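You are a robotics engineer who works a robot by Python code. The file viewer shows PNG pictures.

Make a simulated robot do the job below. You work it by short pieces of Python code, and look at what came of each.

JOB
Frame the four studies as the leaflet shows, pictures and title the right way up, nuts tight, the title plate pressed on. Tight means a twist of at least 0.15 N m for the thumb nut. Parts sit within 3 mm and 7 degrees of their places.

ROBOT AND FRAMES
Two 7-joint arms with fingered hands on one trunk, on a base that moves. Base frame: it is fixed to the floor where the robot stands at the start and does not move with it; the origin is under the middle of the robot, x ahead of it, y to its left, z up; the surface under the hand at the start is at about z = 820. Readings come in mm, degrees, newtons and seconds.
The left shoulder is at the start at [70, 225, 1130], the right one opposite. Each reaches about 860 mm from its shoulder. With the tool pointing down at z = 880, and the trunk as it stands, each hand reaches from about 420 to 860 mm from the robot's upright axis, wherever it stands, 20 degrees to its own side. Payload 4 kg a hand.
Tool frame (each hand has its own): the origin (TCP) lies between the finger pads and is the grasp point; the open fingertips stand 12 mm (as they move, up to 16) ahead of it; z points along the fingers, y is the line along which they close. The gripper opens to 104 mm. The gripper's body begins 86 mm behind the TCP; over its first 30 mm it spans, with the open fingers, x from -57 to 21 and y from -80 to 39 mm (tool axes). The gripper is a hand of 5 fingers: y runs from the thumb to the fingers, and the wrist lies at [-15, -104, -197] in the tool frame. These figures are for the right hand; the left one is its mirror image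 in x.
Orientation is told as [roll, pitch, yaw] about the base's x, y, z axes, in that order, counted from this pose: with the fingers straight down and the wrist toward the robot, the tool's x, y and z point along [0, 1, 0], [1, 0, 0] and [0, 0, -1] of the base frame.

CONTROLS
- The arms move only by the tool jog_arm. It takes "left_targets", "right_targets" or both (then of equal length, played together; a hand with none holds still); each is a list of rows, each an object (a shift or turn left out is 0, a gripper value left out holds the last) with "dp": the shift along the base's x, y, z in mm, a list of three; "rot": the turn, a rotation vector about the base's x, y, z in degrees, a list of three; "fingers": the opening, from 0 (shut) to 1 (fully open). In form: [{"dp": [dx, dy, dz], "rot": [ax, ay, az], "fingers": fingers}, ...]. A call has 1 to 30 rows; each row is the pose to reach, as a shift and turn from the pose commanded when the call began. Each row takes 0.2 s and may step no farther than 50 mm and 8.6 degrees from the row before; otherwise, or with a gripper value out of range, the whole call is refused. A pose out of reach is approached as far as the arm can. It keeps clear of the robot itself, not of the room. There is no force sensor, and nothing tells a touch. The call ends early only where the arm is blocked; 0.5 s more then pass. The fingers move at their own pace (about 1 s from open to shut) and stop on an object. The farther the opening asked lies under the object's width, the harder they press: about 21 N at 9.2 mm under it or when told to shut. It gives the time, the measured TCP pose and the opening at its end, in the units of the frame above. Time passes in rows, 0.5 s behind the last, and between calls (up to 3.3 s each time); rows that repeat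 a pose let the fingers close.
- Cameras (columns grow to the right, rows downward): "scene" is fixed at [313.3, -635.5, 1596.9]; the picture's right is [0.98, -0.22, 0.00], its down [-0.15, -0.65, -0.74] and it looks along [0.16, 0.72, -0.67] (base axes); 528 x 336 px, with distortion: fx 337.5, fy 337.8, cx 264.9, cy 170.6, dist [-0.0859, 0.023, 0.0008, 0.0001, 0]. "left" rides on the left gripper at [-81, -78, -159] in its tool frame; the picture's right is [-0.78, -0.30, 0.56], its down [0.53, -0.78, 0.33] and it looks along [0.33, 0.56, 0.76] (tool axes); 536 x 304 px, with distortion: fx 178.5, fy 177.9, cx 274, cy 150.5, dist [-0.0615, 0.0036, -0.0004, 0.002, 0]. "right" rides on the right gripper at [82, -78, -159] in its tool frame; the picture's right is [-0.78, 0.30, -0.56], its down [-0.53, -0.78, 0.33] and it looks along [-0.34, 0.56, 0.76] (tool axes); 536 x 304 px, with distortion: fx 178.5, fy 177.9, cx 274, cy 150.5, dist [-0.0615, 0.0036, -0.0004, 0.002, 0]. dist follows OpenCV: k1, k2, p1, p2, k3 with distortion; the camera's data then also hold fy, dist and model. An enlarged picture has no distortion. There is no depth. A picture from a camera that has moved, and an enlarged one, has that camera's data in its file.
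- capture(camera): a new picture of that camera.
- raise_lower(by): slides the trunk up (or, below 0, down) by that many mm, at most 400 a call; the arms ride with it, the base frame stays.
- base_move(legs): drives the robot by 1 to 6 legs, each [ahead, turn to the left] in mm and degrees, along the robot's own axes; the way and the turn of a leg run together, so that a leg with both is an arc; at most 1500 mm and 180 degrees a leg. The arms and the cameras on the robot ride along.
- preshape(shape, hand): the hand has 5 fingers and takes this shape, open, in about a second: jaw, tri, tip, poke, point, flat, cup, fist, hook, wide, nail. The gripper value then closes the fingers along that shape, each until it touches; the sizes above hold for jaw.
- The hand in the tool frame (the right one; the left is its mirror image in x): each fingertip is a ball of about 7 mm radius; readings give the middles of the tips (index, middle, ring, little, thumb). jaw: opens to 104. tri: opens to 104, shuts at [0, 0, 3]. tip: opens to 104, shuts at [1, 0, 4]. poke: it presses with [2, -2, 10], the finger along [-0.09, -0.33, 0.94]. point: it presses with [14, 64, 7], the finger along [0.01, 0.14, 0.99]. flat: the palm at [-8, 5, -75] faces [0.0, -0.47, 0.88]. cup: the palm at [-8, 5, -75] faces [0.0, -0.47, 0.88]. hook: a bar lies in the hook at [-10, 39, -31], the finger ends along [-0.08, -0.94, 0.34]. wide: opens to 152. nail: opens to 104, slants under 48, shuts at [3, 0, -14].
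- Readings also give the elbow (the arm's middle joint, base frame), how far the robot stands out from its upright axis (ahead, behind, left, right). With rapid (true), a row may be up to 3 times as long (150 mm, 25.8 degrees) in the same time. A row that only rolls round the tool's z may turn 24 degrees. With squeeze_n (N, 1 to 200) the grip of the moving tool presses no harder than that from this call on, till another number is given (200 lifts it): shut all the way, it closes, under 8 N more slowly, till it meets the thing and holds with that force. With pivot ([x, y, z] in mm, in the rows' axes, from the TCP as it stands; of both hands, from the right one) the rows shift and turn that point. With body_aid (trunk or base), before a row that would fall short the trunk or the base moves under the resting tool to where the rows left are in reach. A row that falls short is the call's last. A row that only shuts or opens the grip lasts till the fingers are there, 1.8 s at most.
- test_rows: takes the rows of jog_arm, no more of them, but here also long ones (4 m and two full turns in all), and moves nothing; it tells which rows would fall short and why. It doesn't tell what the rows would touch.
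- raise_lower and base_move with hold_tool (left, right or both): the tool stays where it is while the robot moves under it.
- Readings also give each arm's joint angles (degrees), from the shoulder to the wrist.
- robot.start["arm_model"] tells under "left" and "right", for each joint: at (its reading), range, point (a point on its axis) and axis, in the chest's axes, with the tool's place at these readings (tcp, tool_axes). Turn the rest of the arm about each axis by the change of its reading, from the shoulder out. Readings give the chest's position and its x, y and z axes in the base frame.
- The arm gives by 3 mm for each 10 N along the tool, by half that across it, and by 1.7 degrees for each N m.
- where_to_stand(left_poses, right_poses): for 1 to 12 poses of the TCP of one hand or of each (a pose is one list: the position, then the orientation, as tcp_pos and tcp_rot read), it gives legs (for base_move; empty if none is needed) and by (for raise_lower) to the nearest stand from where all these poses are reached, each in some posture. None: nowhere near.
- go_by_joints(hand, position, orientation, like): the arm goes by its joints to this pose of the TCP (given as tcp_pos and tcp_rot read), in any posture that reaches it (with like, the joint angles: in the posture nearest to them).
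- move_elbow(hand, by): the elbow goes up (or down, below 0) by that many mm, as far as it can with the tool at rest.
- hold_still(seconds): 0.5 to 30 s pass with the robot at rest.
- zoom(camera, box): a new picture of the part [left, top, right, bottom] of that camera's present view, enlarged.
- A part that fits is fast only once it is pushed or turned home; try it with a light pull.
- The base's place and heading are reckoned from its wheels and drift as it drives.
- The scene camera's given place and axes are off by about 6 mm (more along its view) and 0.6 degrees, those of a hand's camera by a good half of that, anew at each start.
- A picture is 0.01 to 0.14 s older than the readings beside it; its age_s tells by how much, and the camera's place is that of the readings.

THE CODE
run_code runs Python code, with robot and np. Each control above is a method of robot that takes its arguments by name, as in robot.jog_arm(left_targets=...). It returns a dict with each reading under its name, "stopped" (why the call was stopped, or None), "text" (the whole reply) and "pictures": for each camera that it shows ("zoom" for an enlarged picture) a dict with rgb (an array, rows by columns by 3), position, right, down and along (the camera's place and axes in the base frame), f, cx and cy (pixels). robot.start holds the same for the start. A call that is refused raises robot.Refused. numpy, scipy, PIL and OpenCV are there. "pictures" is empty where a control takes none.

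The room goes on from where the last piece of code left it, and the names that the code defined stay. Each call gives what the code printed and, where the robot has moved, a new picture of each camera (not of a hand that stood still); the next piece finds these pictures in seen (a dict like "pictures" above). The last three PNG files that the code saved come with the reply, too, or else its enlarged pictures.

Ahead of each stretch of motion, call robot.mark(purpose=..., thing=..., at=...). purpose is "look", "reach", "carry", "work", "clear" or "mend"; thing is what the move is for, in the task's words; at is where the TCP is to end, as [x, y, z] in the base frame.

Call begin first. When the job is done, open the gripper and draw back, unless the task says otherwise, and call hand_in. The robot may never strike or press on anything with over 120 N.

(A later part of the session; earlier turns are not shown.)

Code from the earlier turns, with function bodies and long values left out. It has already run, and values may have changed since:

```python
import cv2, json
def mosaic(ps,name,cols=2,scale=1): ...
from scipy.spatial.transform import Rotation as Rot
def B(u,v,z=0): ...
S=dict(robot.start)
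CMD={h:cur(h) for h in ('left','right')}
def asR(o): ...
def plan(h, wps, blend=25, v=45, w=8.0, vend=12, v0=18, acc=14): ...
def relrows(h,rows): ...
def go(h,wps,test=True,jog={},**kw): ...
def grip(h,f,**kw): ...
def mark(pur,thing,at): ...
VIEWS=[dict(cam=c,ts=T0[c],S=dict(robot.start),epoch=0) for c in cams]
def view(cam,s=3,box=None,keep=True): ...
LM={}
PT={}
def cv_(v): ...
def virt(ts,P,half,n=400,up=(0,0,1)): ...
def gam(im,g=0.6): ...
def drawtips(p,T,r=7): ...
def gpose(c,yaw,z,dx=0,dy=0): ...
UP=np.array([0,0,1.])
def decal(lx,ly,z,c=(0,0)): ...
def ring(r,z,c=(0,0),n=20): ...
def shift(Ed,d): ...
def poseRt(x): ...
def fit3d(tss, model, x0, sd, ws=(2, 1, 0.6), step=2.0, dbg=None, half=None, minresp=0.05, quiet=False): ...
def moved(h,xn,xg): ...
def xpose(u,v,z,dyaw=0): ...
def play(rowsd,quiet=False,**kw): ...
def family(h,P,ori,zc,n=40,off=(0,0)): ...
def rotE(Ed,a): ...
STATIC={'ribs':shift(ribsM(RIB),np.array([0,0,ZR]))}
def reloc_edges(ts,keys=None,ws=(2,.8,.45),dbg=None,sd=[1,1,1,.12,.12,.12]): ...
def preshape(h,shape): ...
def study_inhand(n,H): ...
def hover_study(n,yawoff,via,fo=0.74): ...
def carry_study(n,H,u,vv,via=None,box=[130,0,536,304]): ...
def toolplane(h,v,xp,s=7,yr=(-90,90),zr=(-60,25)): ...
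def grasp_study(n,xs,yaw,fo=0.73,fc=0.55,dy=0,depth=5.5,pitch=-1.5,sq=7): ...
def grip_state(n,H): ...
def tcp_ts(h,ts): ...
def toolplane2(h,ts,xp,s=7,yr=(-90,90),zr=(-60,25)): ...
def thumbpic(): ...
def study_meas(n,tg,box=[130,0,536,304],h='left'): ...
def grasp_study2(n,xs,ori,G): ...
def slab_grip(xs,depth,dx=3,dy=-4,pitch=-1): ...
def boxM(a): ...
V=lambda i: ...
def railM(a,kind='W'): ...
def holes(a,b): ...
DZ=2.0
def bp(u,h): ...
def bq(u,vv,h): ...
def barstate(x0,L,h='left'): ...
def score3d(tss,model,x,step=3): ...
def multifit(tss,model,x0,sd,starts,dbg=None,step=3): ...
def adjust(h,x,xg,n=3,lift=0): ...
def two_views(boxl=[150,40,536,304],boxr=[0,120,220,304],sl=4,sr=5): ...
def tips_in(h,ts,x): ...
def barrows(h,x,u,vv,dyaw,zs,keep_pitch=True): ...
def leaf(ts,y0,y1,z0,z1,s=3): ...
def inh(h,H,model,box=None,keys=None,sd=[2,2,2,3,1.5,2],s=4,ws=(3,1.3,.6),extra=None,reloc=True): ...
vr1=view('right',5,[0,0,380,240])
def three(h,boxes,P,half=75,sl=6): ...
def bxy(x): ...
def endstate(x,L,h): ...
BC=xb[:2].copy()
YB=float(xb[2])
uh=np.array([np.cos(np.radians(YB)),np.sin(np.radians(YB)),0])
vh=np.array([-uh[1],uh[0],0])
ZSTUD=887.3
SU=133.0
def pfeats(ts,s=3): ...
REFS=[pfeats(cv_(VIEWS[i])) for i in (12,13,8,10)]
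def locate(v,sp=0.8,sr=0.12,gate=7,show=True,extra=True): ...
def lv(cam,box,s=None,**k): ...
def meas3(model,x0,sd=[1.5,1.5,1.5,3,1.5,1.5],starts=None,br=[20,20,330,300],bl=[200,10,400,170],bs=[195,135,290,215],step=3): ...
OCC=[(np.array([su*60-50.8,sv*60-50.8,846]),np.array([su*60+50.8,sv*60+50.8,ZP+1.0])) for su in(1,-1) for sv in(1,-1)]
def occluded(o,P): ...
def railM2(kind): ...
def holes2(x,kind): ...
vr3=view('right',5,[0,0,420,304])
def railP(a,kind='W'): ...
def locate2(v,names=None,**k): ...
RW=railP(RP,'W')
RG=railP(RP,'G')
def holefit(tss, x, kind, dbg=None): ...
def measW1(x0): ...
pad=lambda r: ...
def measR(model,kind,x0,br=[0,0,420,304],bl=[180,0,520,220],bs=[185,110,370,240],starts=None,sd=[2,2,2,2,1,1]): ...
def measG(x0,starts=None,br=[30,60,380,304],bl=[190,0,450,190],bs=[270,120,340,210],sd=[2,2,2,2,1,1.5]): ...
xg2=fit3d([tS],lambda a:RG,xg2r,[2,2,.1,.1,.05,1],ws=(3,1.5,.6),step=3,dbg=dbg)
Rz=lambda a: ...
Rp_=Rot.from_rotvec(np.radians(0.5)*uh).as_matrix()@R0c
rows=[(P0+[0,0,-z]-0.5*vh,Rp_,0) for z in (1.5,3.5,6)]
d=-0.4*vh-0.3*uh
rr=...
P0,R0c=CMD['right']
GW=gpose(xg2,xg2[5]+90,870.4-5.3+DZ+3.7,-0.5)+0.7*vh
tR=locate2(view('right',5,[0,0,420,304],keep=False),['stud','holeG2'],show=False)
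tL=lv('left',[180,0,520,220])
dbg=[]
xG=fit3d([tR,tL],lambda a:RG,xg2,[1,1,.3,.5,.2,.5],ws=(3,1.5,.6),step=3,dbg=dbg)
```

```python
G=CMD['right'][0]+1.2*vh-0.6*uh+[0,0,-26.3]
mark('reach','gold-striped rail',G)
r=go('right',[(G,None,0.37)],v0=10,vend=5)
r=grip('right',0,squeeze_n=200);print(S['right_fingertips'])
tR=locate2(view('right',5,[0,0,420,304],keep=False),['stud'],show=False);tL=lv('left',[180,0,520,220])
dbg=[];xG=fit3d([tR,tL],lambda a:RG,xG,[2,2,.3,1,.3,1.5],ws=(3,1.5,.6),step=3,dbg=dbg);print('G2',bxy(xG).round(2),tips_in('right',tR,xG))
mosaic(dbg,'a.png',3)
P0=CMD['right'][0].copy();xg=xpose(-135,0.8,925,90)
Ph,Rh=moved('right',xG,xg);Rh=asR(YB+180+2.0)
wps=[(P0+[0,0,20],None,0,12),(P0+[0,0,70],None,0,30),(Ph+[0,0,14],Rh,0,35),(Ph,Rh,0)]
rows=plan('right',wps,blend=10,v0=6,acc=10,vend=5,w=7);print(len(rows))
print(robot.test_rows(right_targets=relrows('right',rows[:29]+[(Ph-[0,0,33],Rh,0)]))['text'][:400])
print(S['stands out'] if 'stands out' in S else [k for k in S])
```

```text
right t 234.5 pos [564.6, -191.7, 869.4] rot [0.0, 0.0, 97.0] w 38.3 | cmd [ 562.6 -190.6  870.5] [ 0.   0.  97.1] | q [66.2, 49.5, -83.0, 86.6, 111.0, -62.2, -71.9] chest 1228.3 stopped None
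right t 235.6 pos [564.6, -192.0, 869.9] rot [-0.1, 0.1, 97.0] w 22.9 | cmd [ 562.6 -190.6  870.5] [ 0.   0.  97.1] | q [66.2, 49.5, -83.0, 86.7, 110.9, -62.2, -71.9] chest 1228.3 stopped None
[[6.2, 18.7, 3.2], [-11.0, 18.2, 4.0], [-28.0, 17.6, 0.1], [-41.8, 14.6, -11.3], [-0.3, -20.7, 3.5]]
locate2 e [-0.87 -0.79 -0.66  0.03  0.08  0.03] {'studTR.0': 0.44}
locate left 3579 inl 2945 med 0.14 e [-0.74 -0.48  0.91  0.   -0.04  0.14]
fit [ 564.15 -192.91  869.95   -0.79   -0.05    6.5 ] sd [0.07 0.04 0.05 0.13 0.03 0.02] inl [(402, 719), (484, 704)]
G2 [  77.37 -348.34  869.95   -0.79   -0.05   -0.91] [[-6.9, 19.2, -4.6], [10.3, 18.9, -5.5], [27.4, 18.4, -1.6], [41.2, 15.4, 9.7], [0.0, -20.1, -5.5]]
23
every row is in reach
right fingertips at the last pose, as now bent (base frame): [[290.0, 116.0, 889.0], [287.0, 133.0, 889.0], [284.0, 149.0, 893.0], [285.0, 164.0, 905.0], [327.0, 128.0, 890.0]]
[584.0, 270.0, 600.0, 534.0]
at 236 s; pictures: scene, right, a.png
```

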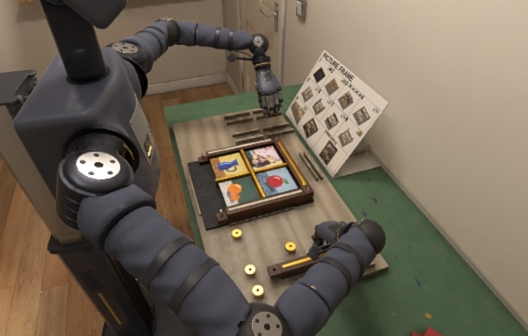

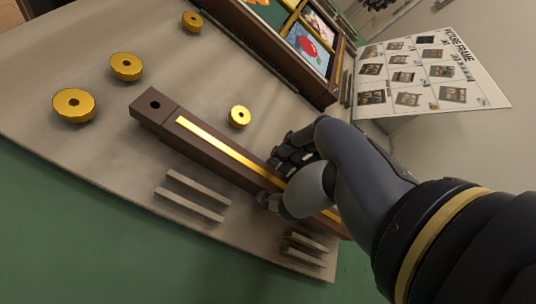

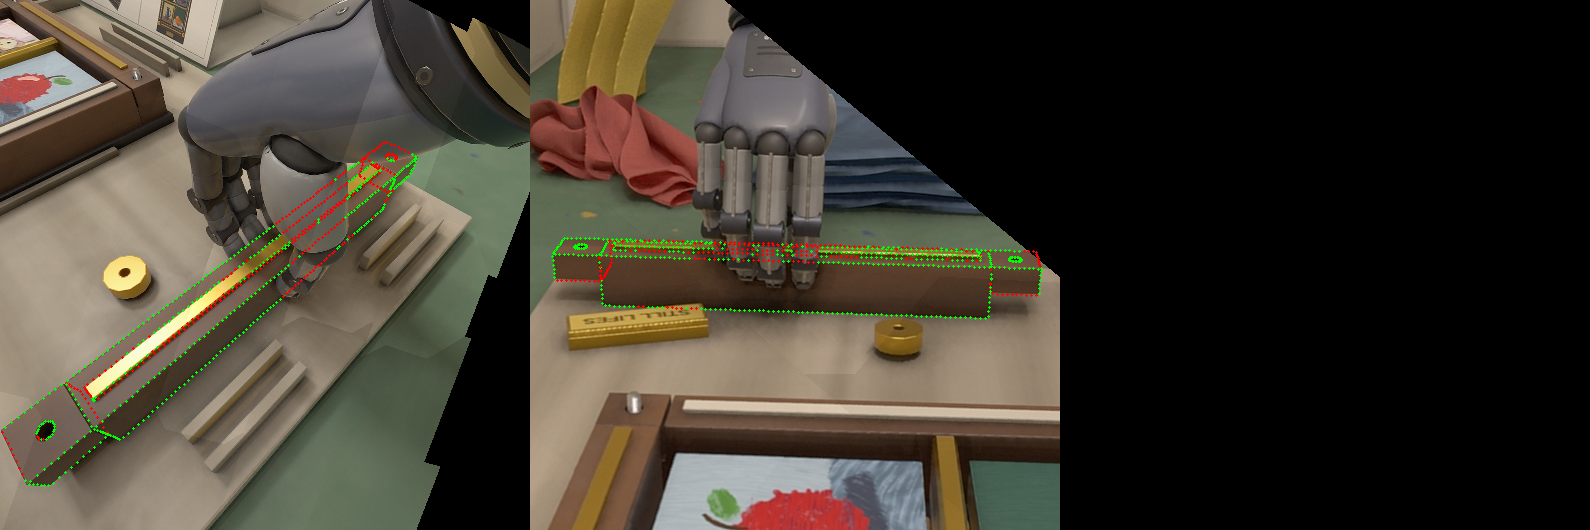

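```python
for n in ('holeG2a','holeG2b'): LM.pop(n,None)
mark('carry','gold-striped rail',Ph)
r=play({'right':rows})
kwG=dict(br=[30,0,420,304],bl=[250,0,520,190],bs=[175,125,260,240])
xG=measG(xg,starts=[np.array([0,0,0,0,p_,y_]) for p_ in(-1,0,1) for y_ in(-1.5,0,1.5)],**kwG)
```

```text
right t 240.6 pos [306.5, 124.5, 926.4] rot [0.1, 0.1, -170.7] w 20.8 | cmd [306.2 124.3 925.6] [   0.     0.  -170.6] | q [72.6, -9.1, -93.0, 89.7, 109.8, -89.8, -90.2] chest 1228.6 stopped None
locate right 1388 inl 830 med 0.24 e [1.19 0.87 0.59 0.09 0.03 0.01]
[np.float64(0.46), np.float64(0.46), np.float64(0.46), np.float64(0.46), np.float64(0.46), np.float64(0.45), np.float64(0.45), np.float64(0.45), np.float64(0.45)]
fit [306.85 124.2  926.06  -0.89   0.37  97.39] sd [0.05 0.05 0.09 0.09 0.05 0.03] inl [(403, 719), (308, 750), (78, 551)]
[-136.86   -0.69  926.06   -0.89    0.37   89.98] [[-136.64, -133.8, 909.91], [-136.56, 132.2, 908.21]] [[-7.6, 17.9, -6.3], [10.5, 18.7, -6.9], [25.5, 18.9, -2.4], [41.3, 16.0, 8.6], [0.7, -18.7, -6.3]]
 hole -1 model [-136.9  -133.69  926.91] views [[-136.71, -132.91], None, None] tri None
 hole 1 model [-136.82  132.31  925.21] views [None, [-136.95, 132.16], None] tri None
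at 241 s; pictures: scene, right, a.png
```

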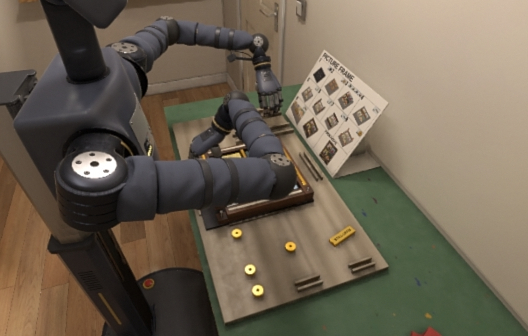

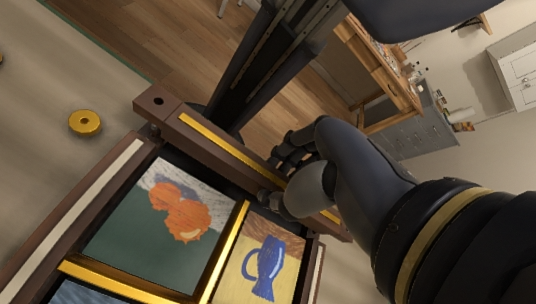

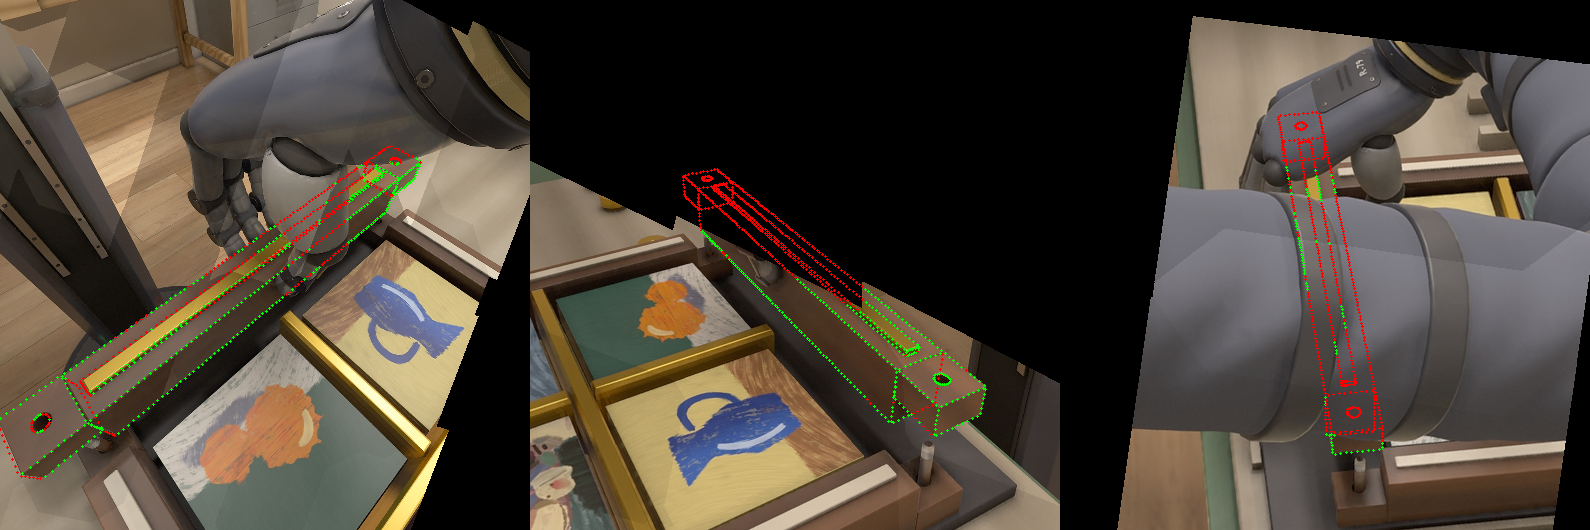

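```python
def resid_by_study(ts):
    P,d=pfeats(ts);out={}
    for k,(Pr,dr) in enumerate(REFS):
        A=[];X=[]
        for a,b in cv2.BFMatcher().knnMatch(d,dr,k=2):
            if a.distance<0.75*b.distance and np.linalg.norm(P[a.queryIdx]-Pr[a.trainIdx])<3: A.append(P[a.queryIdx]);X.append(Pr[a.trainIdx])
        if not A: continue
        A=np.array(A);X=np.array(X);M=np.array([uh[:2],vh[:2]]);q=(X[:,:2]-BC)@M.T;dd=(A-X)[:,:2]@M.T
        for su,sv,n in((1,1,'TL'),(1,-1,'TR'),(-1,1,'BL'),(-1,-1,'BR')):
            m=(q[:,0]*su>0)&(q[:,1]*sv>0)
            if m.sum()>4: out.setdefault(n,[]).append((k,int(m.sum()),np.median(dd[m],0).round(2).tolist()))
    for n in out: print(n,out[n])
tR=lv('right',kwG['br']);resid_by_study(tR)
tL=lv('left',[190,0,520,190]);resid_by_study(tL)
def boardE(Ed,u,v,z,dyaw): return shift(rotE(Ed,dyaw),np.array([u,v,z]))
print(len(STATIC['studs']),STATIC['studs'][0])
STATIC['studs']=sum([ring(2.1,ZSTUD,(a*SU,b*SU),16) for a in(1,-1) for b in(1,-1)],[])
STATIC['W1']=boardE(RW,0.55,133.43,879.62,-0.06);STATIC['W2']=boardE(RW,-0.4,-132.08,879.35,0.1)
dbg=[]
tR2=reloc_edges(tR,['W1','W2','studs'],ws=(1.2,.6,.45),dbg=dbg,sd=[.7,.7,.7,.1,.1,.1]);tL2=reloc_edges(tL,['W1','W2','studs'],ws=(1.2,.6,.45),dbg=dbg,sd=[.7,.7,.7,.1,.1,.1])
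x=fit3d([tR2,tL2],lambda a:RG,xG,[2,2,2,2,1,1],ws=(1.5,.7),step=3,dbg=dbg);print(bxy(x).round(2),holes2(x,'G'));holefit([tR2,tL2],x,'G')
mosaic(dbg,'a.png',2)
```

```text
locate right 1239 inl 726 med 0.23 e [ 1.21  0.8   0.57  0.08  0.02 -0.  ]
TR [(0, 19, [-0.15, 0.09]), (3, 12, [-0.2, 0.09])]
BL [(0, 235, [0.03, 0.04]), (1, 198, [0.03, 0.06]), (3, 89, [0.05, 0.05])]
BR [(0, 196, [-0.07, -0.1]), (1, 134, [-0.09, -0.26]), (2, 210, [-1.06, -1.65]), (3, 135, [0.01, 0.03])]
locate left 3293 inl 2724 med 0.15 e [-0.51 -0.61  0.88 -0.02 -0.05  0.12]
TL [(0, 205, [0.02, -0.02]), (1, 341, [-0.0, 0.04]), (2, 436, [0.01, -0.03]), (3, 273, [-0.0, -0.06])]
TR [(0, 103, [-0.12, 0.06]), (1, 23, [0.17, -0.11]), (3, 207, [-0.07, 0.06])]
BL [(0, 224, [-0.0, 0.05]), (1, 427, [0.0, 0.08]), (3, 177, [-0.0, 0.05])]
BR [(0, 167, [0.01, -0.04]), (1, 291, [0.02, -0.25]), (2, 243, [-0.97, -1.68]), (3, 277, [0.03, 0.03])]
64 (array([134.834, 132.734, 887.7  ]), array([134.67414702, 133.53763521, 887.7       ]), array([0., 0., 1.]), array([0., 0., 1.]), 1)
board seen off by [ 0.08  0.    0.06 -0.06 -0.05  0.05]
board seen off by [0.07 0.39 0.14 0.   0.08 0.03]
fit [306.49 124.09 925.33  -0.93  -0.01  97.19] sd [0.06 0.07 0.12 0.1  0.06 0.03] inl [(437, 719), (315, 750)]
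[-137.24   -0.74  925.33   -0.93   -0.01   89.78] [[-137.47, -133.74, 908.3], [-136.45, 132.26, 908.36]]
 hole -1 model [-137.75 -133.74  925.3 ] views [[-137.7, -133.43], None] tri None
 hole 1 model [-136.73  132.26  925.36] views [None, [-136.69, 132.23]] tri None
at 241 s; pictures: a.png
```

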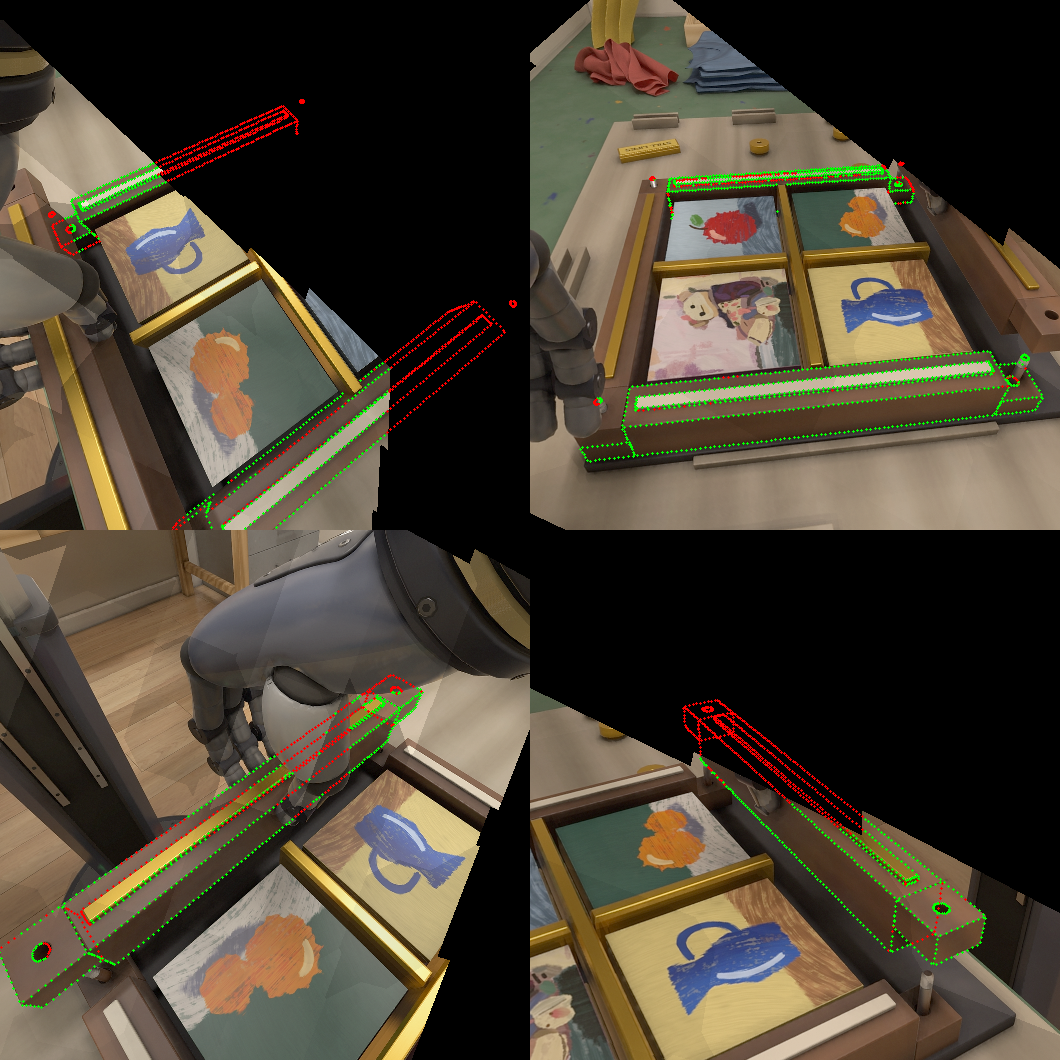

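```python
REFS.pop(2)
xG=x
rows=adjust('right',xG,xpose(-135.2,0.8,921,90),n=2)
rows+=[(*moved('right',xG,xpose(u_,0.8,z,90)),0) for u_,z in ((-135,915),(-134.6,910),(-134,907.5))]
mark('carry','gold-striped rail',rows[-1][0])
r=play({'right':rows})
def measG2(x0,starts=None):
    tR=lv('right',kwG['br'],show=False);tL=lv('left',[190,0,520,190],show=False);tS=lv('scene',[190,190,250,240])
    tR=reloc_edges(tR,['W1','W2','studs'],ws=(1.2,.6,.45),sd=[.5,.5,.5,.07,.07,.07]);tL=reloc_edges(tL,['W1','W2','studs'],ws=(1.2,.6,.45),sd=[.5,.5,.5,.07,.07,.07])
    dbg=[];x=multifit([tR,tL,tS],lambda a:RG,x0,[2,2,2,2,1,1.5],starts or [np.array([0,0,0,0,p_,y_]) for p_ in(-.4,.4) for y_ in(-.6,0,.6)],dbg=dbg)
    print(bxy(x).round(2),holes2(x,'G'),tips_in('right',tR,x));holefit([tR,tL,tS],x,'G');mosaic(dbg,'a.png',3);return x
xG=measG2(xpose(-134,0.8,907.5,90))
```

```text
right t 241.9 pos [308.9, 126.0, 908.4] rot [0.1, -0.9, -170.7] w 20.2 | cmd [309.2 126.3 907.8] [  -0.    -0.9 -170.4] | q [68.5, -9.3, -92.3, 86.8, 106.6, -91.9, -92.1] chest 1229.8 stopped None
board seen off by [-0.13 -0.1  -0.   -0.06 -0.01  0.  ]
board seen off by [ 0.05  0.36  0.15 -0.    0.08  0.  ]
[np.float64(0.47), np.float64(0.47), np.float64(0.47), np.float64(0.47), np.float64(0.47), np.float64(0.47)]
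fit [309.93 125.65 907.91   0.17  -0.95  97.11] sd [0.05 0.06 0.09 0.1  0.04 0.02] inl [(437, 719), (407, 746), (19, 551)]
[-133.63    0.36  907.91    0.17   -0.95   89.7 ] [[-134.38, -132.34, 888.71], [-132.97, 133.62, 893.12]] [[-7.7, 17.1, -5.7], [10.3, 18.6, -6.2], [26.8, 18.0, -2.3], [41.5, 16.0, 8.5], [0.7, -19.0, -5.3]]
 hole -1 model [-134.33 -132.62  905.71] views [[-134.37, -132.34], None, None] tri None
 hole 1 model [-132.92  133.34  910.12] views [None, [-132.96, 133.33], None] tri None
at 242 s; pictures: scene, right, a.png
```

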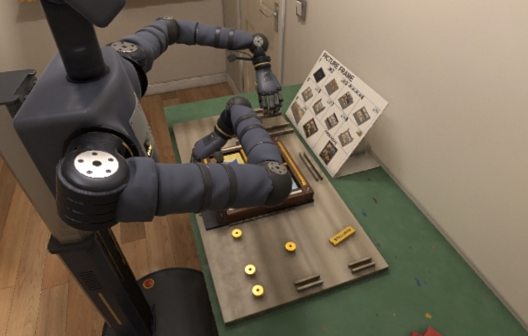

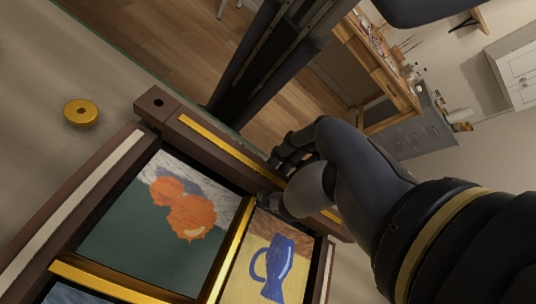

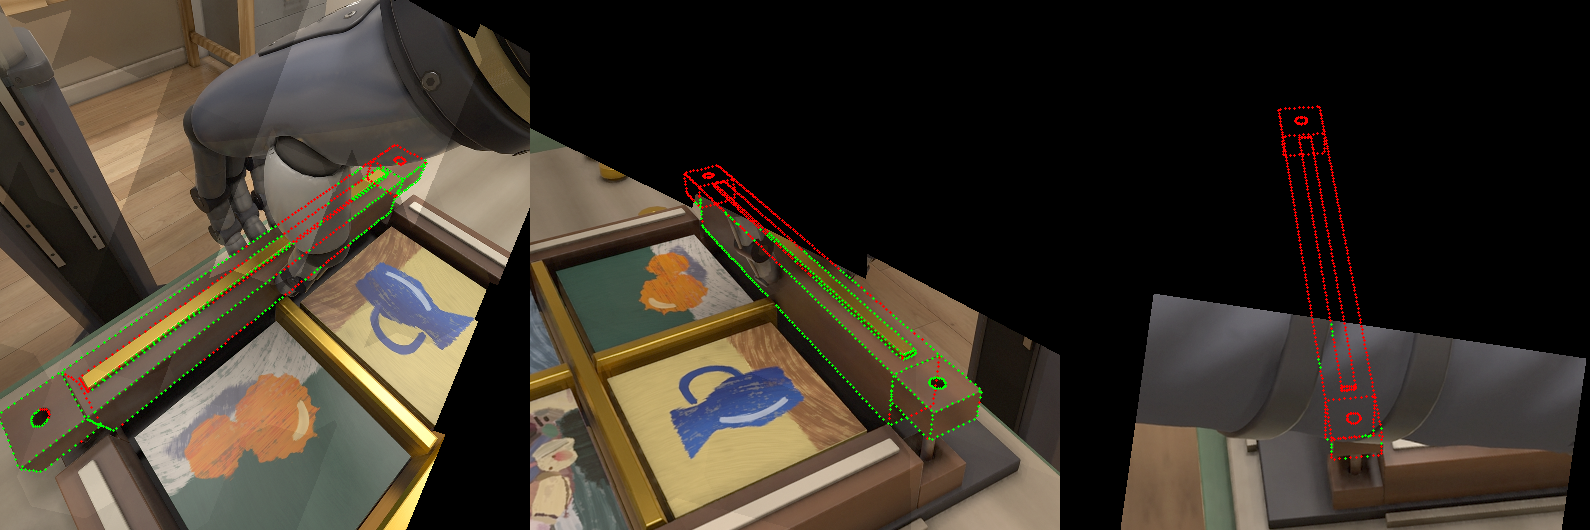

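```python
rows=[(*moved('right',xG,xpose(-133.5,0.75,z,90)),0) for z in (907.8,907,905,902,899.5)]
r=play({'right':rows})
xG=measG2(xpose(-133.5,0.75,899.5,90),starts=[np.array([0,0,z_,0,p_,0]) for z_,p_ in((0,0),(2,0),(2,1),(2,-1),(0,.5),(0,-.5))])
```

```text
right t 243.4 pos [310.0, 127.3, 899.6] rot [0.8, -0.6, -170.1] w 20.2 | cmd [309.3 126.7 899.3] [   0.9   -0.8 -170.1] | q [68.0, -10.0, -93.2, 85.6, 105.9, -92.0, -92.7] chest 1229.7 stopped None
board seen off by [-0.1  -0.09 -0.08 -0.02 -0.02  0.01]
board seen off by [0.04 0.36 0.13 0.   0.09 0.01]
[np.float64(0.51), np.float64(0.5), np.float64(0.5), np.float64(0.5), np.float64(0.5), np.float64(0.5)]
fit [309.88 126.48 899.81  -0.11  -0.13  97.54] sd [0.05 0.06 0.09 0.11 0.04 0.02] inl [(412, 716), (452, 735), (42, 551)]
[-133.56    1.19  899.81   -0.11   -0.13  -89.88] [[-133.25, -131.77, 882.51], [-133.82, 134.23, 883.11]] [[-7.7, 17.5, -6.3], [10.3, 18.9, -6.7], [26.8, 18.3, -2.8], [41.4, 16.3, 8.0], [0.7, -18.6, -5.9]]
 hole -1 model [-133.28 -131.81  899.5 ] views [[-133.28, -131.17], None, None] tri None
 hole 1 model [-133.85  134.19  900.11] views [None, [-133.99, 134.03], None] tri None
at 243 s; pictures: scene, right, a.png
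```

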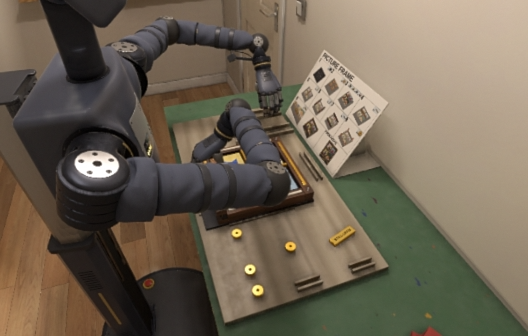

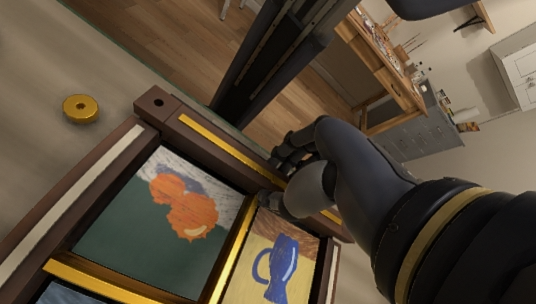

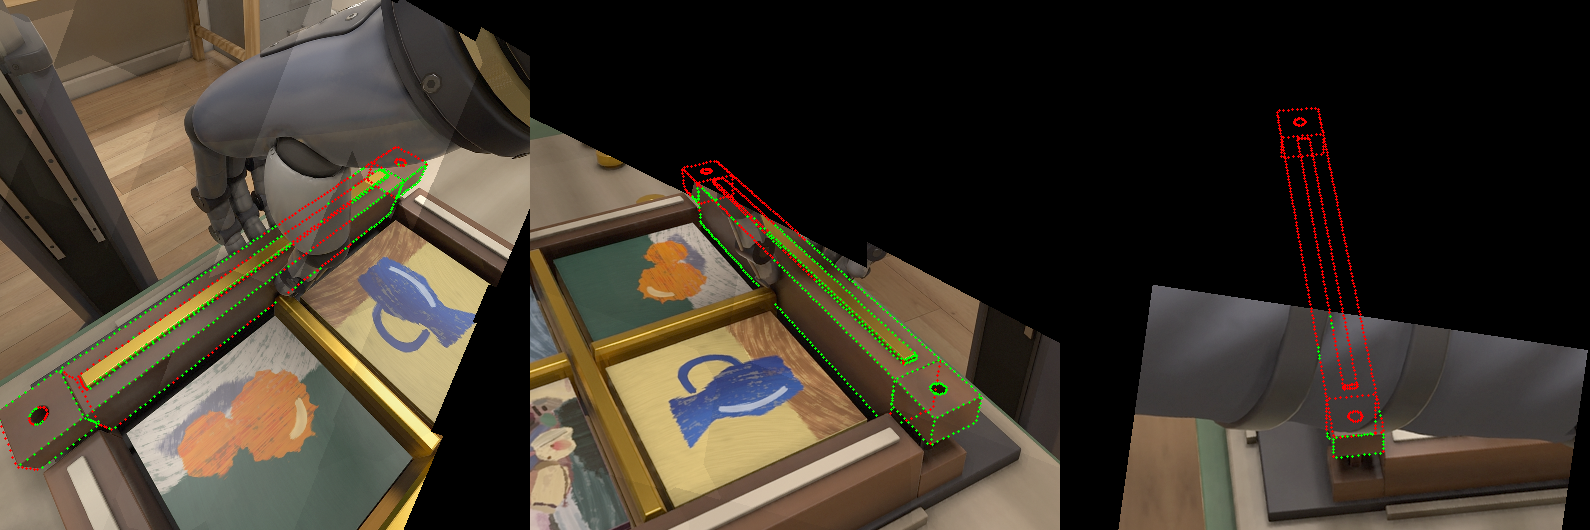

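```python
P0,R0c=CMD['right'];d=-0.3*vh-0.1*uh
rr=[(P0+d+[0,0,-2.5],R0c,0.0),(P0+d+[0,0,-4.5],R0c,0.0),(P0+d+[0,0,-5.7],R0c,0.0),(P0+d+[0,0,-5.7],R0c,0.0),(P0+d+[0,0,-5.2],R0c,0.24),(P0+d+[0,0,-4.5],R0c,0.30),(P0+d+[0,0,-3],R0c,0.35)]
mark('carry','gold-striped rail',rr[3][0])
r=play({'right':rr})
xG=measG2(xpose(-133.5,0.9,879.6,90),starts=[np.array([0,0,z_,0,p_,0]) for z_,p_ in((0,0),(2,0),(8,3.4),(8,-3.4),(16,0))])
```

```text
right t 245.7 pos [310.7, 126.9, 897.4] rot [0.8, -0.5, -170.1] w 34.2 | cmd [309.2 126.4 896.3] [   0.9   -0.8 -170.1] | q [67.7, -9.9, -93.3, 85.6, 105.6, -91.9, -92.9] chest 1229.7 stopped None
board seen off by [-0.15 -0.18 -0.05 -0.02 -0.   -0.01]
board seen off by [ 0.01  0.4   0.17  0.    0.09 -0.  ]
[np.float64(0.53), np.float64(0.53), np.float64(0.36), np.float64(0.32), np.float64(0.28)]
fit [310.03 125.84 879.45  -1.02  -0.1   97.44] sd [0.04 0.05 0.06 0.19 0.03 0.02] inl [(394, 611), (427, 622), (83, 551)]
[-133.5     0.54  879.45   -1.02   -0.1   -89.97] [[-133.14, -132.44, 862.23], [-133.26, 133.56, 862.68]] [[-7.8, 24.7, 12.0], [9.6, 25.1, 12.1], [26.0, 27.5, 15.7], [41.3, 29.5, 27.9], [0.9, -26.4, 10.8]]
 hole -1 model [-133.44 -132.46  879.22] views [None, None, None] tri None
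 hole 1 model [-133.56  133.54  879.67] views [None, None, None] tri None
at 246 s; pictures: scene, right, a.png
```

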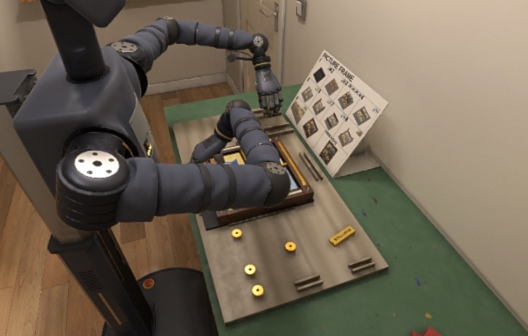

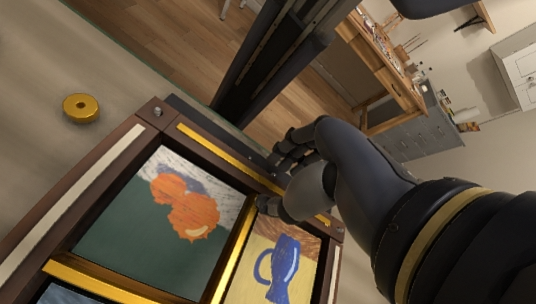

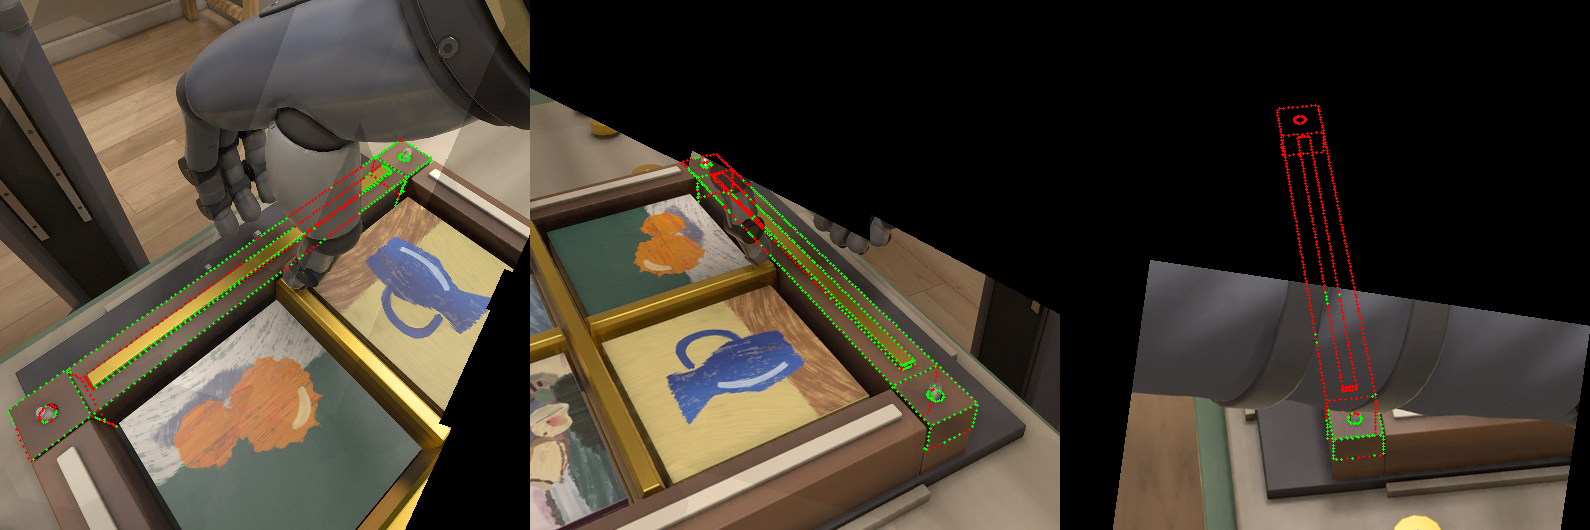

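```python
OCC.append((np.array([-147.4,-146,846.]),np.array([-119.6,147.3,879.5])))
for n in list(LM):
    if n.startswith('hole'): LM.pop(n)
tR=lv('right',[0,40,420,304],6);tL=lv('left',[190,0,520,190],6);tS=lv('scene',[190,190,400,310])
old=[cv_(VIEWS[i]) for i in (12,13,10)]
SQ=decal(101.6,101.6,0)
occ=OCC;OCC=[]
dbg=[]
for n,(su,sv) in dict(TL=(1,1),TR=(1,-1),BL=(-1,1),BR=(-1,-1)).items():
    x=fit3d([tR,tL,old[0],old[2]],lambda a:decal(a[0],a[0],0),[*xpose(60*su,60*sv,872),101.6],[2,2,.1,0,0,2,.5],ws=(3,1.5,.6),step=3,quiet=True,dbg=dbg if n=='BR' else None);print(n,bxy(x).round(2),x[6].round(2))
OCC=occ
mosaic(dbg,'a.png',4)
NUT0=[(361,-64),(494,-136),(376,-182),(384,-242)]
t9=cv_(vr1);t15=cv_(vr3)
ims=[gam(virt(t15,[*NUT0[0],845],24,400)['rgb'],0.7),gam(virt(t15,[*NUT0[1],845],24,400)['rgb'],0.7),gam(virt(t9,[*NUT0[3],845],24,400)['rgb'],0.7),gam(virt(tR,[*NUT0[0],845],24,400)['rgb'],0.7),
     gam(virt(tR,B(-133,-133,882),12,400)['rgb'],0.6),gam(virt(tL,B(-133,133,882),12,400)['rgb'],0.6),gam(virt(tS,B(133,-133,882),12,400)['rgb'],0.6),gam(virt(old[0],B(-133,133,875),20,400)['rgb'],0.6)]
mosaic(ims,'b.png',4)
```

```text
locate right 1088 inl 825 med 0.18 e [ 0.2  -0.11  1.4   0.12  0.07  0.05]
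locate left 2569 inl 2229 med 0.15 e [-0.92 -0.49  0.96  0.02 -0.    0.14]
TL [ 60.36  59.83 871.91   0.     0.     0.3 ] 101.72
TR [ 60.67 -58.14 871.83   0.     0.    -0.12] 101.74
BL [-60.25  62.02 871.8    0.     0.     0.28] 101.59
BR [-60.5  -60.5  871.98   0.     0.    -0.22] 101.25
at 246 s; pictures: b.png
```

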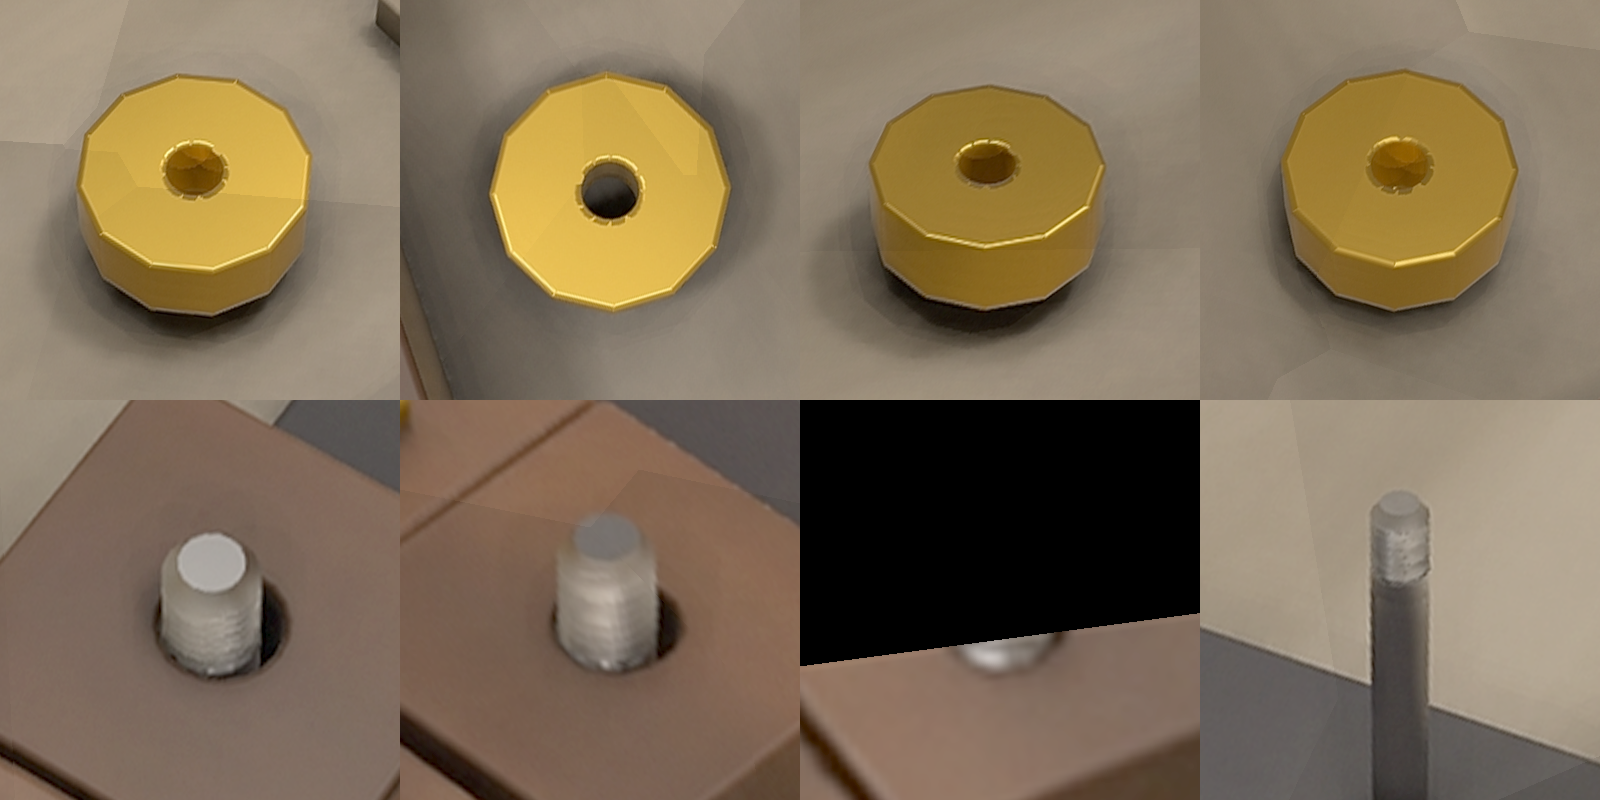

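```python
def nutM(a):
    Rr,h,rh=a;n=12
    V=[np.array([Rr*np.cos(t),Rr*np.sin(t),0]) for t in np.arange(n)*2*np.pi/n];Ed=[];dn=np.array([0,0,-h])
    N=[np.array([np.cos(t),np.sin(t),0]) for t in (np.arange(n)+.5)*2*np.pi/n]
    for i in range(n):
        j=(i+1)%n
        Ed.append((V[i],V[j],UP,N[i],0));Ed.append((V[i]+dn,V[j]+dn,-UP,N[i],0))
    return Ed+ring(rh,0,(0,0),16)
tss=[cv_(vr1),cv_(vr3),tS,cv_(VIEWS[8])]
NUT={};dbg=[]
for i,c in enumerate(NUT0):
    best=None
    for a0 in (0,10,20):
        x=fit3d(tss,nutM,[c[0]+1,c[1],851,0,0,a0,14.3,12,3.4],[3,3,2,0,0,8,.5,2,.3],ws=(3,1.5,.6),step=3,quiet=True);sc=score3d([t for t in tss],nutM,x)
        if best is None or sc>best[0]: best=(sc,x)
    NUT[i]=fit3d(tss,nutM,best[1],[1,1,1,0,0,3,.5,1,.3],ws=(.8,.5),step=3,dbg=dbg if i in(0,1) else None,half=22)
mosaic(dbg,'a.png',4,0.7)
dbg=[];xP=fit3d([cv_(vr3),tS,cv_(VIEWS[8]),cv_(vr1)],boxM,[645,-133.5,849,0,0,23,78,26,12],[3,3,2,0,0,3,2,2,2],ws=(3,1.5,.6),step=3,dbg=dbg);mosaic(dbg,'b.png',4,0.7)
```

```text
fit [360.97 -64.79 851.59   0.     0.     7.75  13.58  10.56   3.53] sd [0.06 0.07 0.12 1.04 0.05 0.18 0.11] inl [(35, 142), (127, 135), (135, 135), (119, 128)]
fit [ 494.13 -137.25  851.52    0.      0.     19.79   13.92   10.34    3.4 ] sd [0.04 0.05 0.09 0.81 0.04 0.16 0.08] inl [(135, 135), (100, 100), (135, 135), (92, 128)]
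fit [ 376.31 -184.05  851.56    0.      0.      7.46   13.65   10.49    3.42] sd [0.06 0.06 0.12 1.01 0.05 0.16 0.11] inl [(133, 135), (57, 135), (135, 135), (38, 135)]
fit [ 384.09 -243.66  851.68    0.      0.     13.98   13.73   10.59    3.5 ] sd [0.07 0.08 0.14 1.32 0.06 0.21 0.1 ] inl [(129, 135), (0, 135), (122, 135), (22, 135)]
fit [ 645.29 -132.62  849.2     0.      0.     22.41   78.08   27.59   12.03] sd [0.13 0.11 0.19 0.14 0.26 0.19 0.31] inl [(77, 141), (77, 141), (61, 120), (54, 141)]
at 246 s; pictures: a.png, b.png
```

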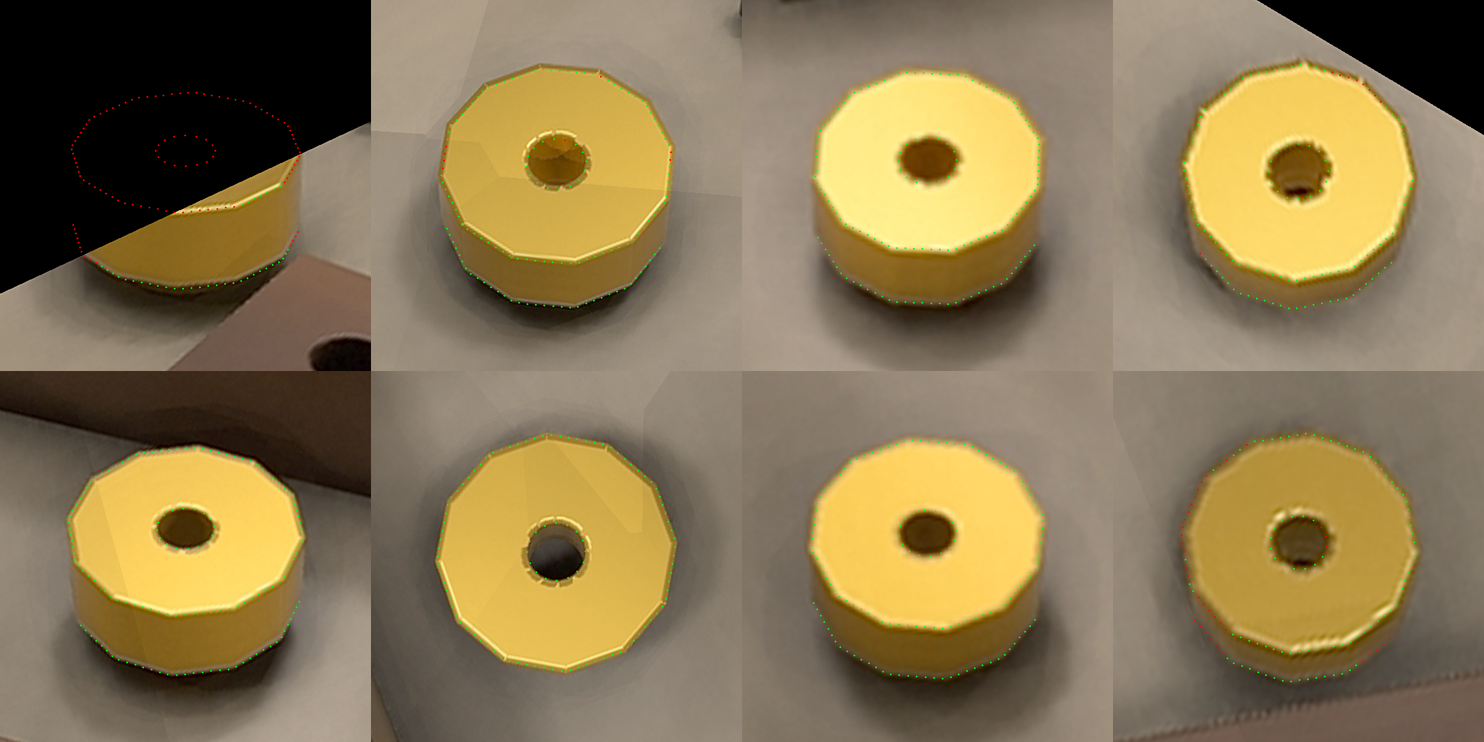

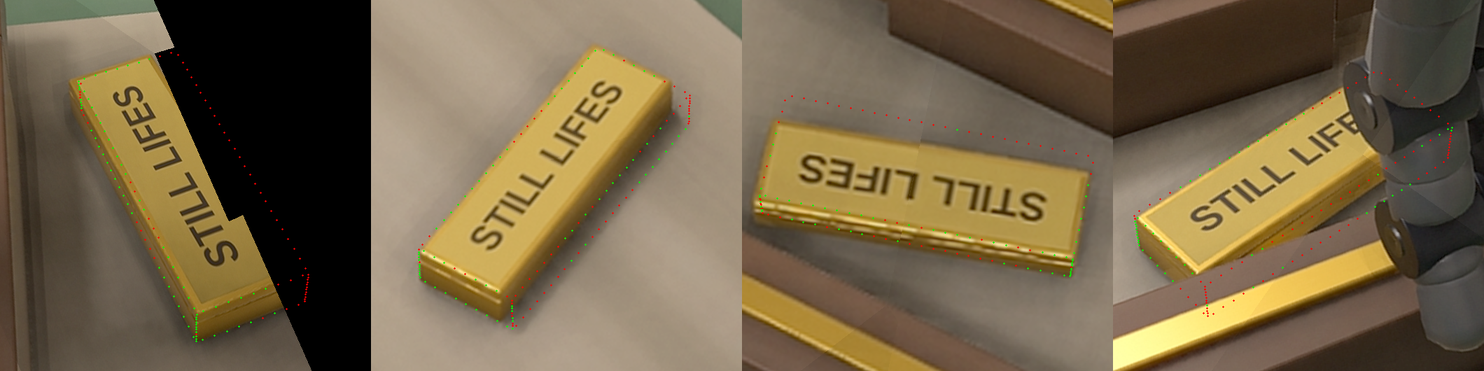

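```python
import re
def tpath(h,poses,f=None):
    p0,Rc=CMD[h];rows=[];R=Rc;acc=np.zeros(3)
    for P,yw in poses:
        rows.append({'dp':(np.array(P,float)-p0).tolist(),'rot':np.degrees(Rot.from_matrix(asR(yw)@Rc.T).as_rotvec()).tolist()})
    t=robot.test_rows(**{h+'_targets':rows})['text']
    m=re.search(r'would fall short: row (\d+)',t);why=re.search(r'\(row \d+: ([^;]*);',t)
    return (None,None) if not m else (int(m.group(1))-1,why.group(1) if why else t[:200])
def yrange(h,P,y0,via=(),step=10):
    out=[]
    for sg in(-1,1):
        poses=list(via)+[(np.array(P)+[0,0,30],y0),(P,y0)];n0=len(poses)
        poses+=[(P,y0+sg*step*k) for k in range(1,30-n0+1)]
        k,why=tpath(h,poses)
        out.append(('start fails',why) if k is not None and k<n0 else (poses[-1][1] if k is None else poses[k-1][1],why))
    return out
STUD=dict(TL=B(SU,SU),TR=B(SU,-SU),BL=B(-SU,SU),BR=B(-SU,-SU))
viaR=[(CMD['right'][0]+[0,0,40],190),([380,-60,930],140)]
for n,y0 in (('TR',90),('BR',150),('BL',150),('TL',60)):
    print('right',n,yrange('right',STUD[n]+[0,0,896],y0,viaR))
for i in range(4): print('right nut',i,yrange('right',[*NUT[i][:2],851],120,viaR))
for n,y0 in (('TL',-80),('BL',-120)):
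    print('left',n,yrange('left',STUD[n]+[0,0,896],y0))
mosaic([np.zeros((8,8,3),np.uint8)],'a.png')
```

```text
right TR [(10, 'the arm is stretched'), (180, "the arm would meet the robot's body")]
right BR [(60, 'joint 4 at its end (1 is at the shoulder)'), (310, "the arm would meet the robot's body")]
right BL [('start fails', "the arm would meet the robot's body"), ('start fails', "the arm would meet the robot's body")]
right TL [(50, "the arm would meet the robot's body"), (80, "the arm would meet the robot's body")]
right nut 0 [(10, "the arm would meet the robot's body"), (330, "the arm would meet the robot's body")]
right nut 1 [(10, 'joint 7 at its end (1 is at the shoulder)'), (250, 'joint 7 at its end (1 is at the shoulder)')]
right nut 2 [(20, 'joint 4 at its end (1 is at the shoulder)'), (310, 'joint 3, 7 at its end (1 is at the shoulder)')]
right nut 3 [(10, 'joint 3, 7 at its end (1 is at the shoulder)'), (290, 'joint 3, 7 at its end (1 is at the shoulder)')]
left TL [(-210, 'joint 7 at its end (1 is at the shoulder)'), (90, 'joint 7 at its end (1 is at the shoulder)')]
left BL [(-180, 'the arm would meet the other arm'), (-70, 'joint 4 at its end (1 is at the shoulder)')]
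at 246 s; pictures: scene, a.png
```

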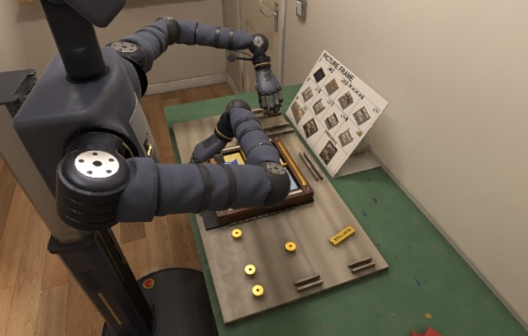

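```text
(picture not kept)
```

```python
for i in (0,1):
    for yw in (-120,-90,-60,-30):
        fam=family('left',[*NUT[i][:2],853],yw,S['chest position'][2],n=12,off=(60.5,0))
        k,why=tpath('left',[(CMD['left'][0]+[0,0,0],-82),([NUT[i][0],NUT[i][1],930],yw),([NUT[i][0],NUT[i][1],851],yw)])
        w=robot.where_to_stand(left_poses=[[*map(float,NUT[i][:2]),851.,0,0,yw]])
        print(i,yw,len(fam),round(max([f[0] for f in fam]),1) if fam else None,k,why,w['text'][:100].replace('\n',' '))
mosaic([np.zeros((8,8,3),np.uint8)],'a.png')
```

```text
0 -120 10 34.7 1 the arm would meet the other arm legs: [[75.0, 0.0]] by: -100.0
0 -90 10 24.3 1 the arm would meet the other arm legs: [[75.0, 0.0]] by: 0.0
0 -60 10 17.7 1 the arm would meet the other arm legs: [] by: 200.0
0 -30 10 17.3 1 the arm would meet the other arm legs: [] by: 0.0
1 -120 11 26.3 None None legs: [[0.0, -90.0], [75.0, 0.0], [0.0, 90.0]] by: 0.0
1 -90 11 31.6 1 the arm would meet the other arm legs: [[0.0, -90.0], [75.0, 0.0], [0.0, 90.0]] by: 0.0
1 -60 9 33.6 1 the arm would meet the other arm legs: [[-75.0, 0.0]] by: 0.0
1 -30 11 28.6 1 the arm would meet the other arm legs: [[75.0, 0.0]] by: 100.0
at 246 s; pictures: scene, a.png
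```

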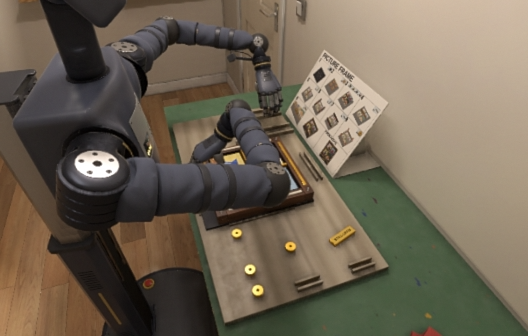

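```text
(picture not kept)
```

```python
P0,R0c=CMD['right']
yw=232.5
Pm=np.array([345,-40,935.])
mark('reach','thumb nut',[*NUT[2][:2],878])
r=go('right',[(P0+[0,0,28],None,0.4),(Pm,212,0.7)],blend=12,v0=10,vend=15)
preshape('right','tri')
r=go('right',[([*NUT[2][:2],903],yw,0.4),([*NUT[2][:2],878],yw,0.38)],blend=12,v0=15,vend=8)
print(S['right_fingertips'])
NM=nutM([13.75,10.6,3.45])
v=view('right',5,[60,0,400,290],keep=False);ts=cv_(v);dbg=[]
xn=fit3d([ts],lambda a:NM,NUT[2][:6],[3,3,.3,0,0,3],ws=(3,1.5,.6),step=3,dbg=dbg,half=30)
print(tips_in('right',ts,[*xn[:3],0,0,yw]))
pT,RT=tcp_ts('right',ts);print('nut in tool',(RT.T@(xn[:3]+[0,0,DZ]-pT)).round(2))
dbg.append(drawtips(virt(ts,[*xn[:2],865],50,530),np.array(S['right_fingertips'])@RT.T+pT-[0,0,DZ]))
mosaic(dbg,'a.png')
```

```text
right t 247.6 pos [346.9, -41.3, 937.3] rot [0.1, 0.1, -148.1] w 74.0 | cmd [345. -40. 935.] [   0.    0. -148.] | q [79.1, 13.2, -96.4, 110.0, 110.9, -100.4, -112.2] chest 1227.2 stopped None
tri 97.7 [[9.8, 56.7, 3.9], [-8.1, 58.4, 3.9], [-24.7, -7.0, -53.0], [-36.9, -8.2, -57.8], [-0.3, -59.0, 2.7]]
right t 250.2 pos [380.4, -184.2, 877.4] rot [-0.1, -0.1, -127.6] w 41.1 | cmd [ 376.3 -184.1  878. ] [   0.     0.  -127.5] | q [84.4, 31.2, -113.7, 118.4, 95.0, -98.9, -143.4] chest 1226.0 stopped None
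[[9.6, 28.0, 3.6], [-8.1, 26.3, 4.8], [-25.1, -6.4, -55.1], [-36.0, -7.5, -61.6], [0.2, -29.2, 2.6]]
fit [ 375.96 -184.06  851.89    0.      0.      7.28] sd [0.18 0.08 0.27 1.3 ] inl [(117, 128)]
[[26.4, 12.5, 19.9], [24.6, -5.2, 18.7], [-8.3, -22.0, 78.6], [-9.4, -32.9, 85.1], [-30.9, 3.3, 20.8]]
nut in tool [-2.93  1.64 23.47]
at 250 s; pictures: scene, right, a.png
```

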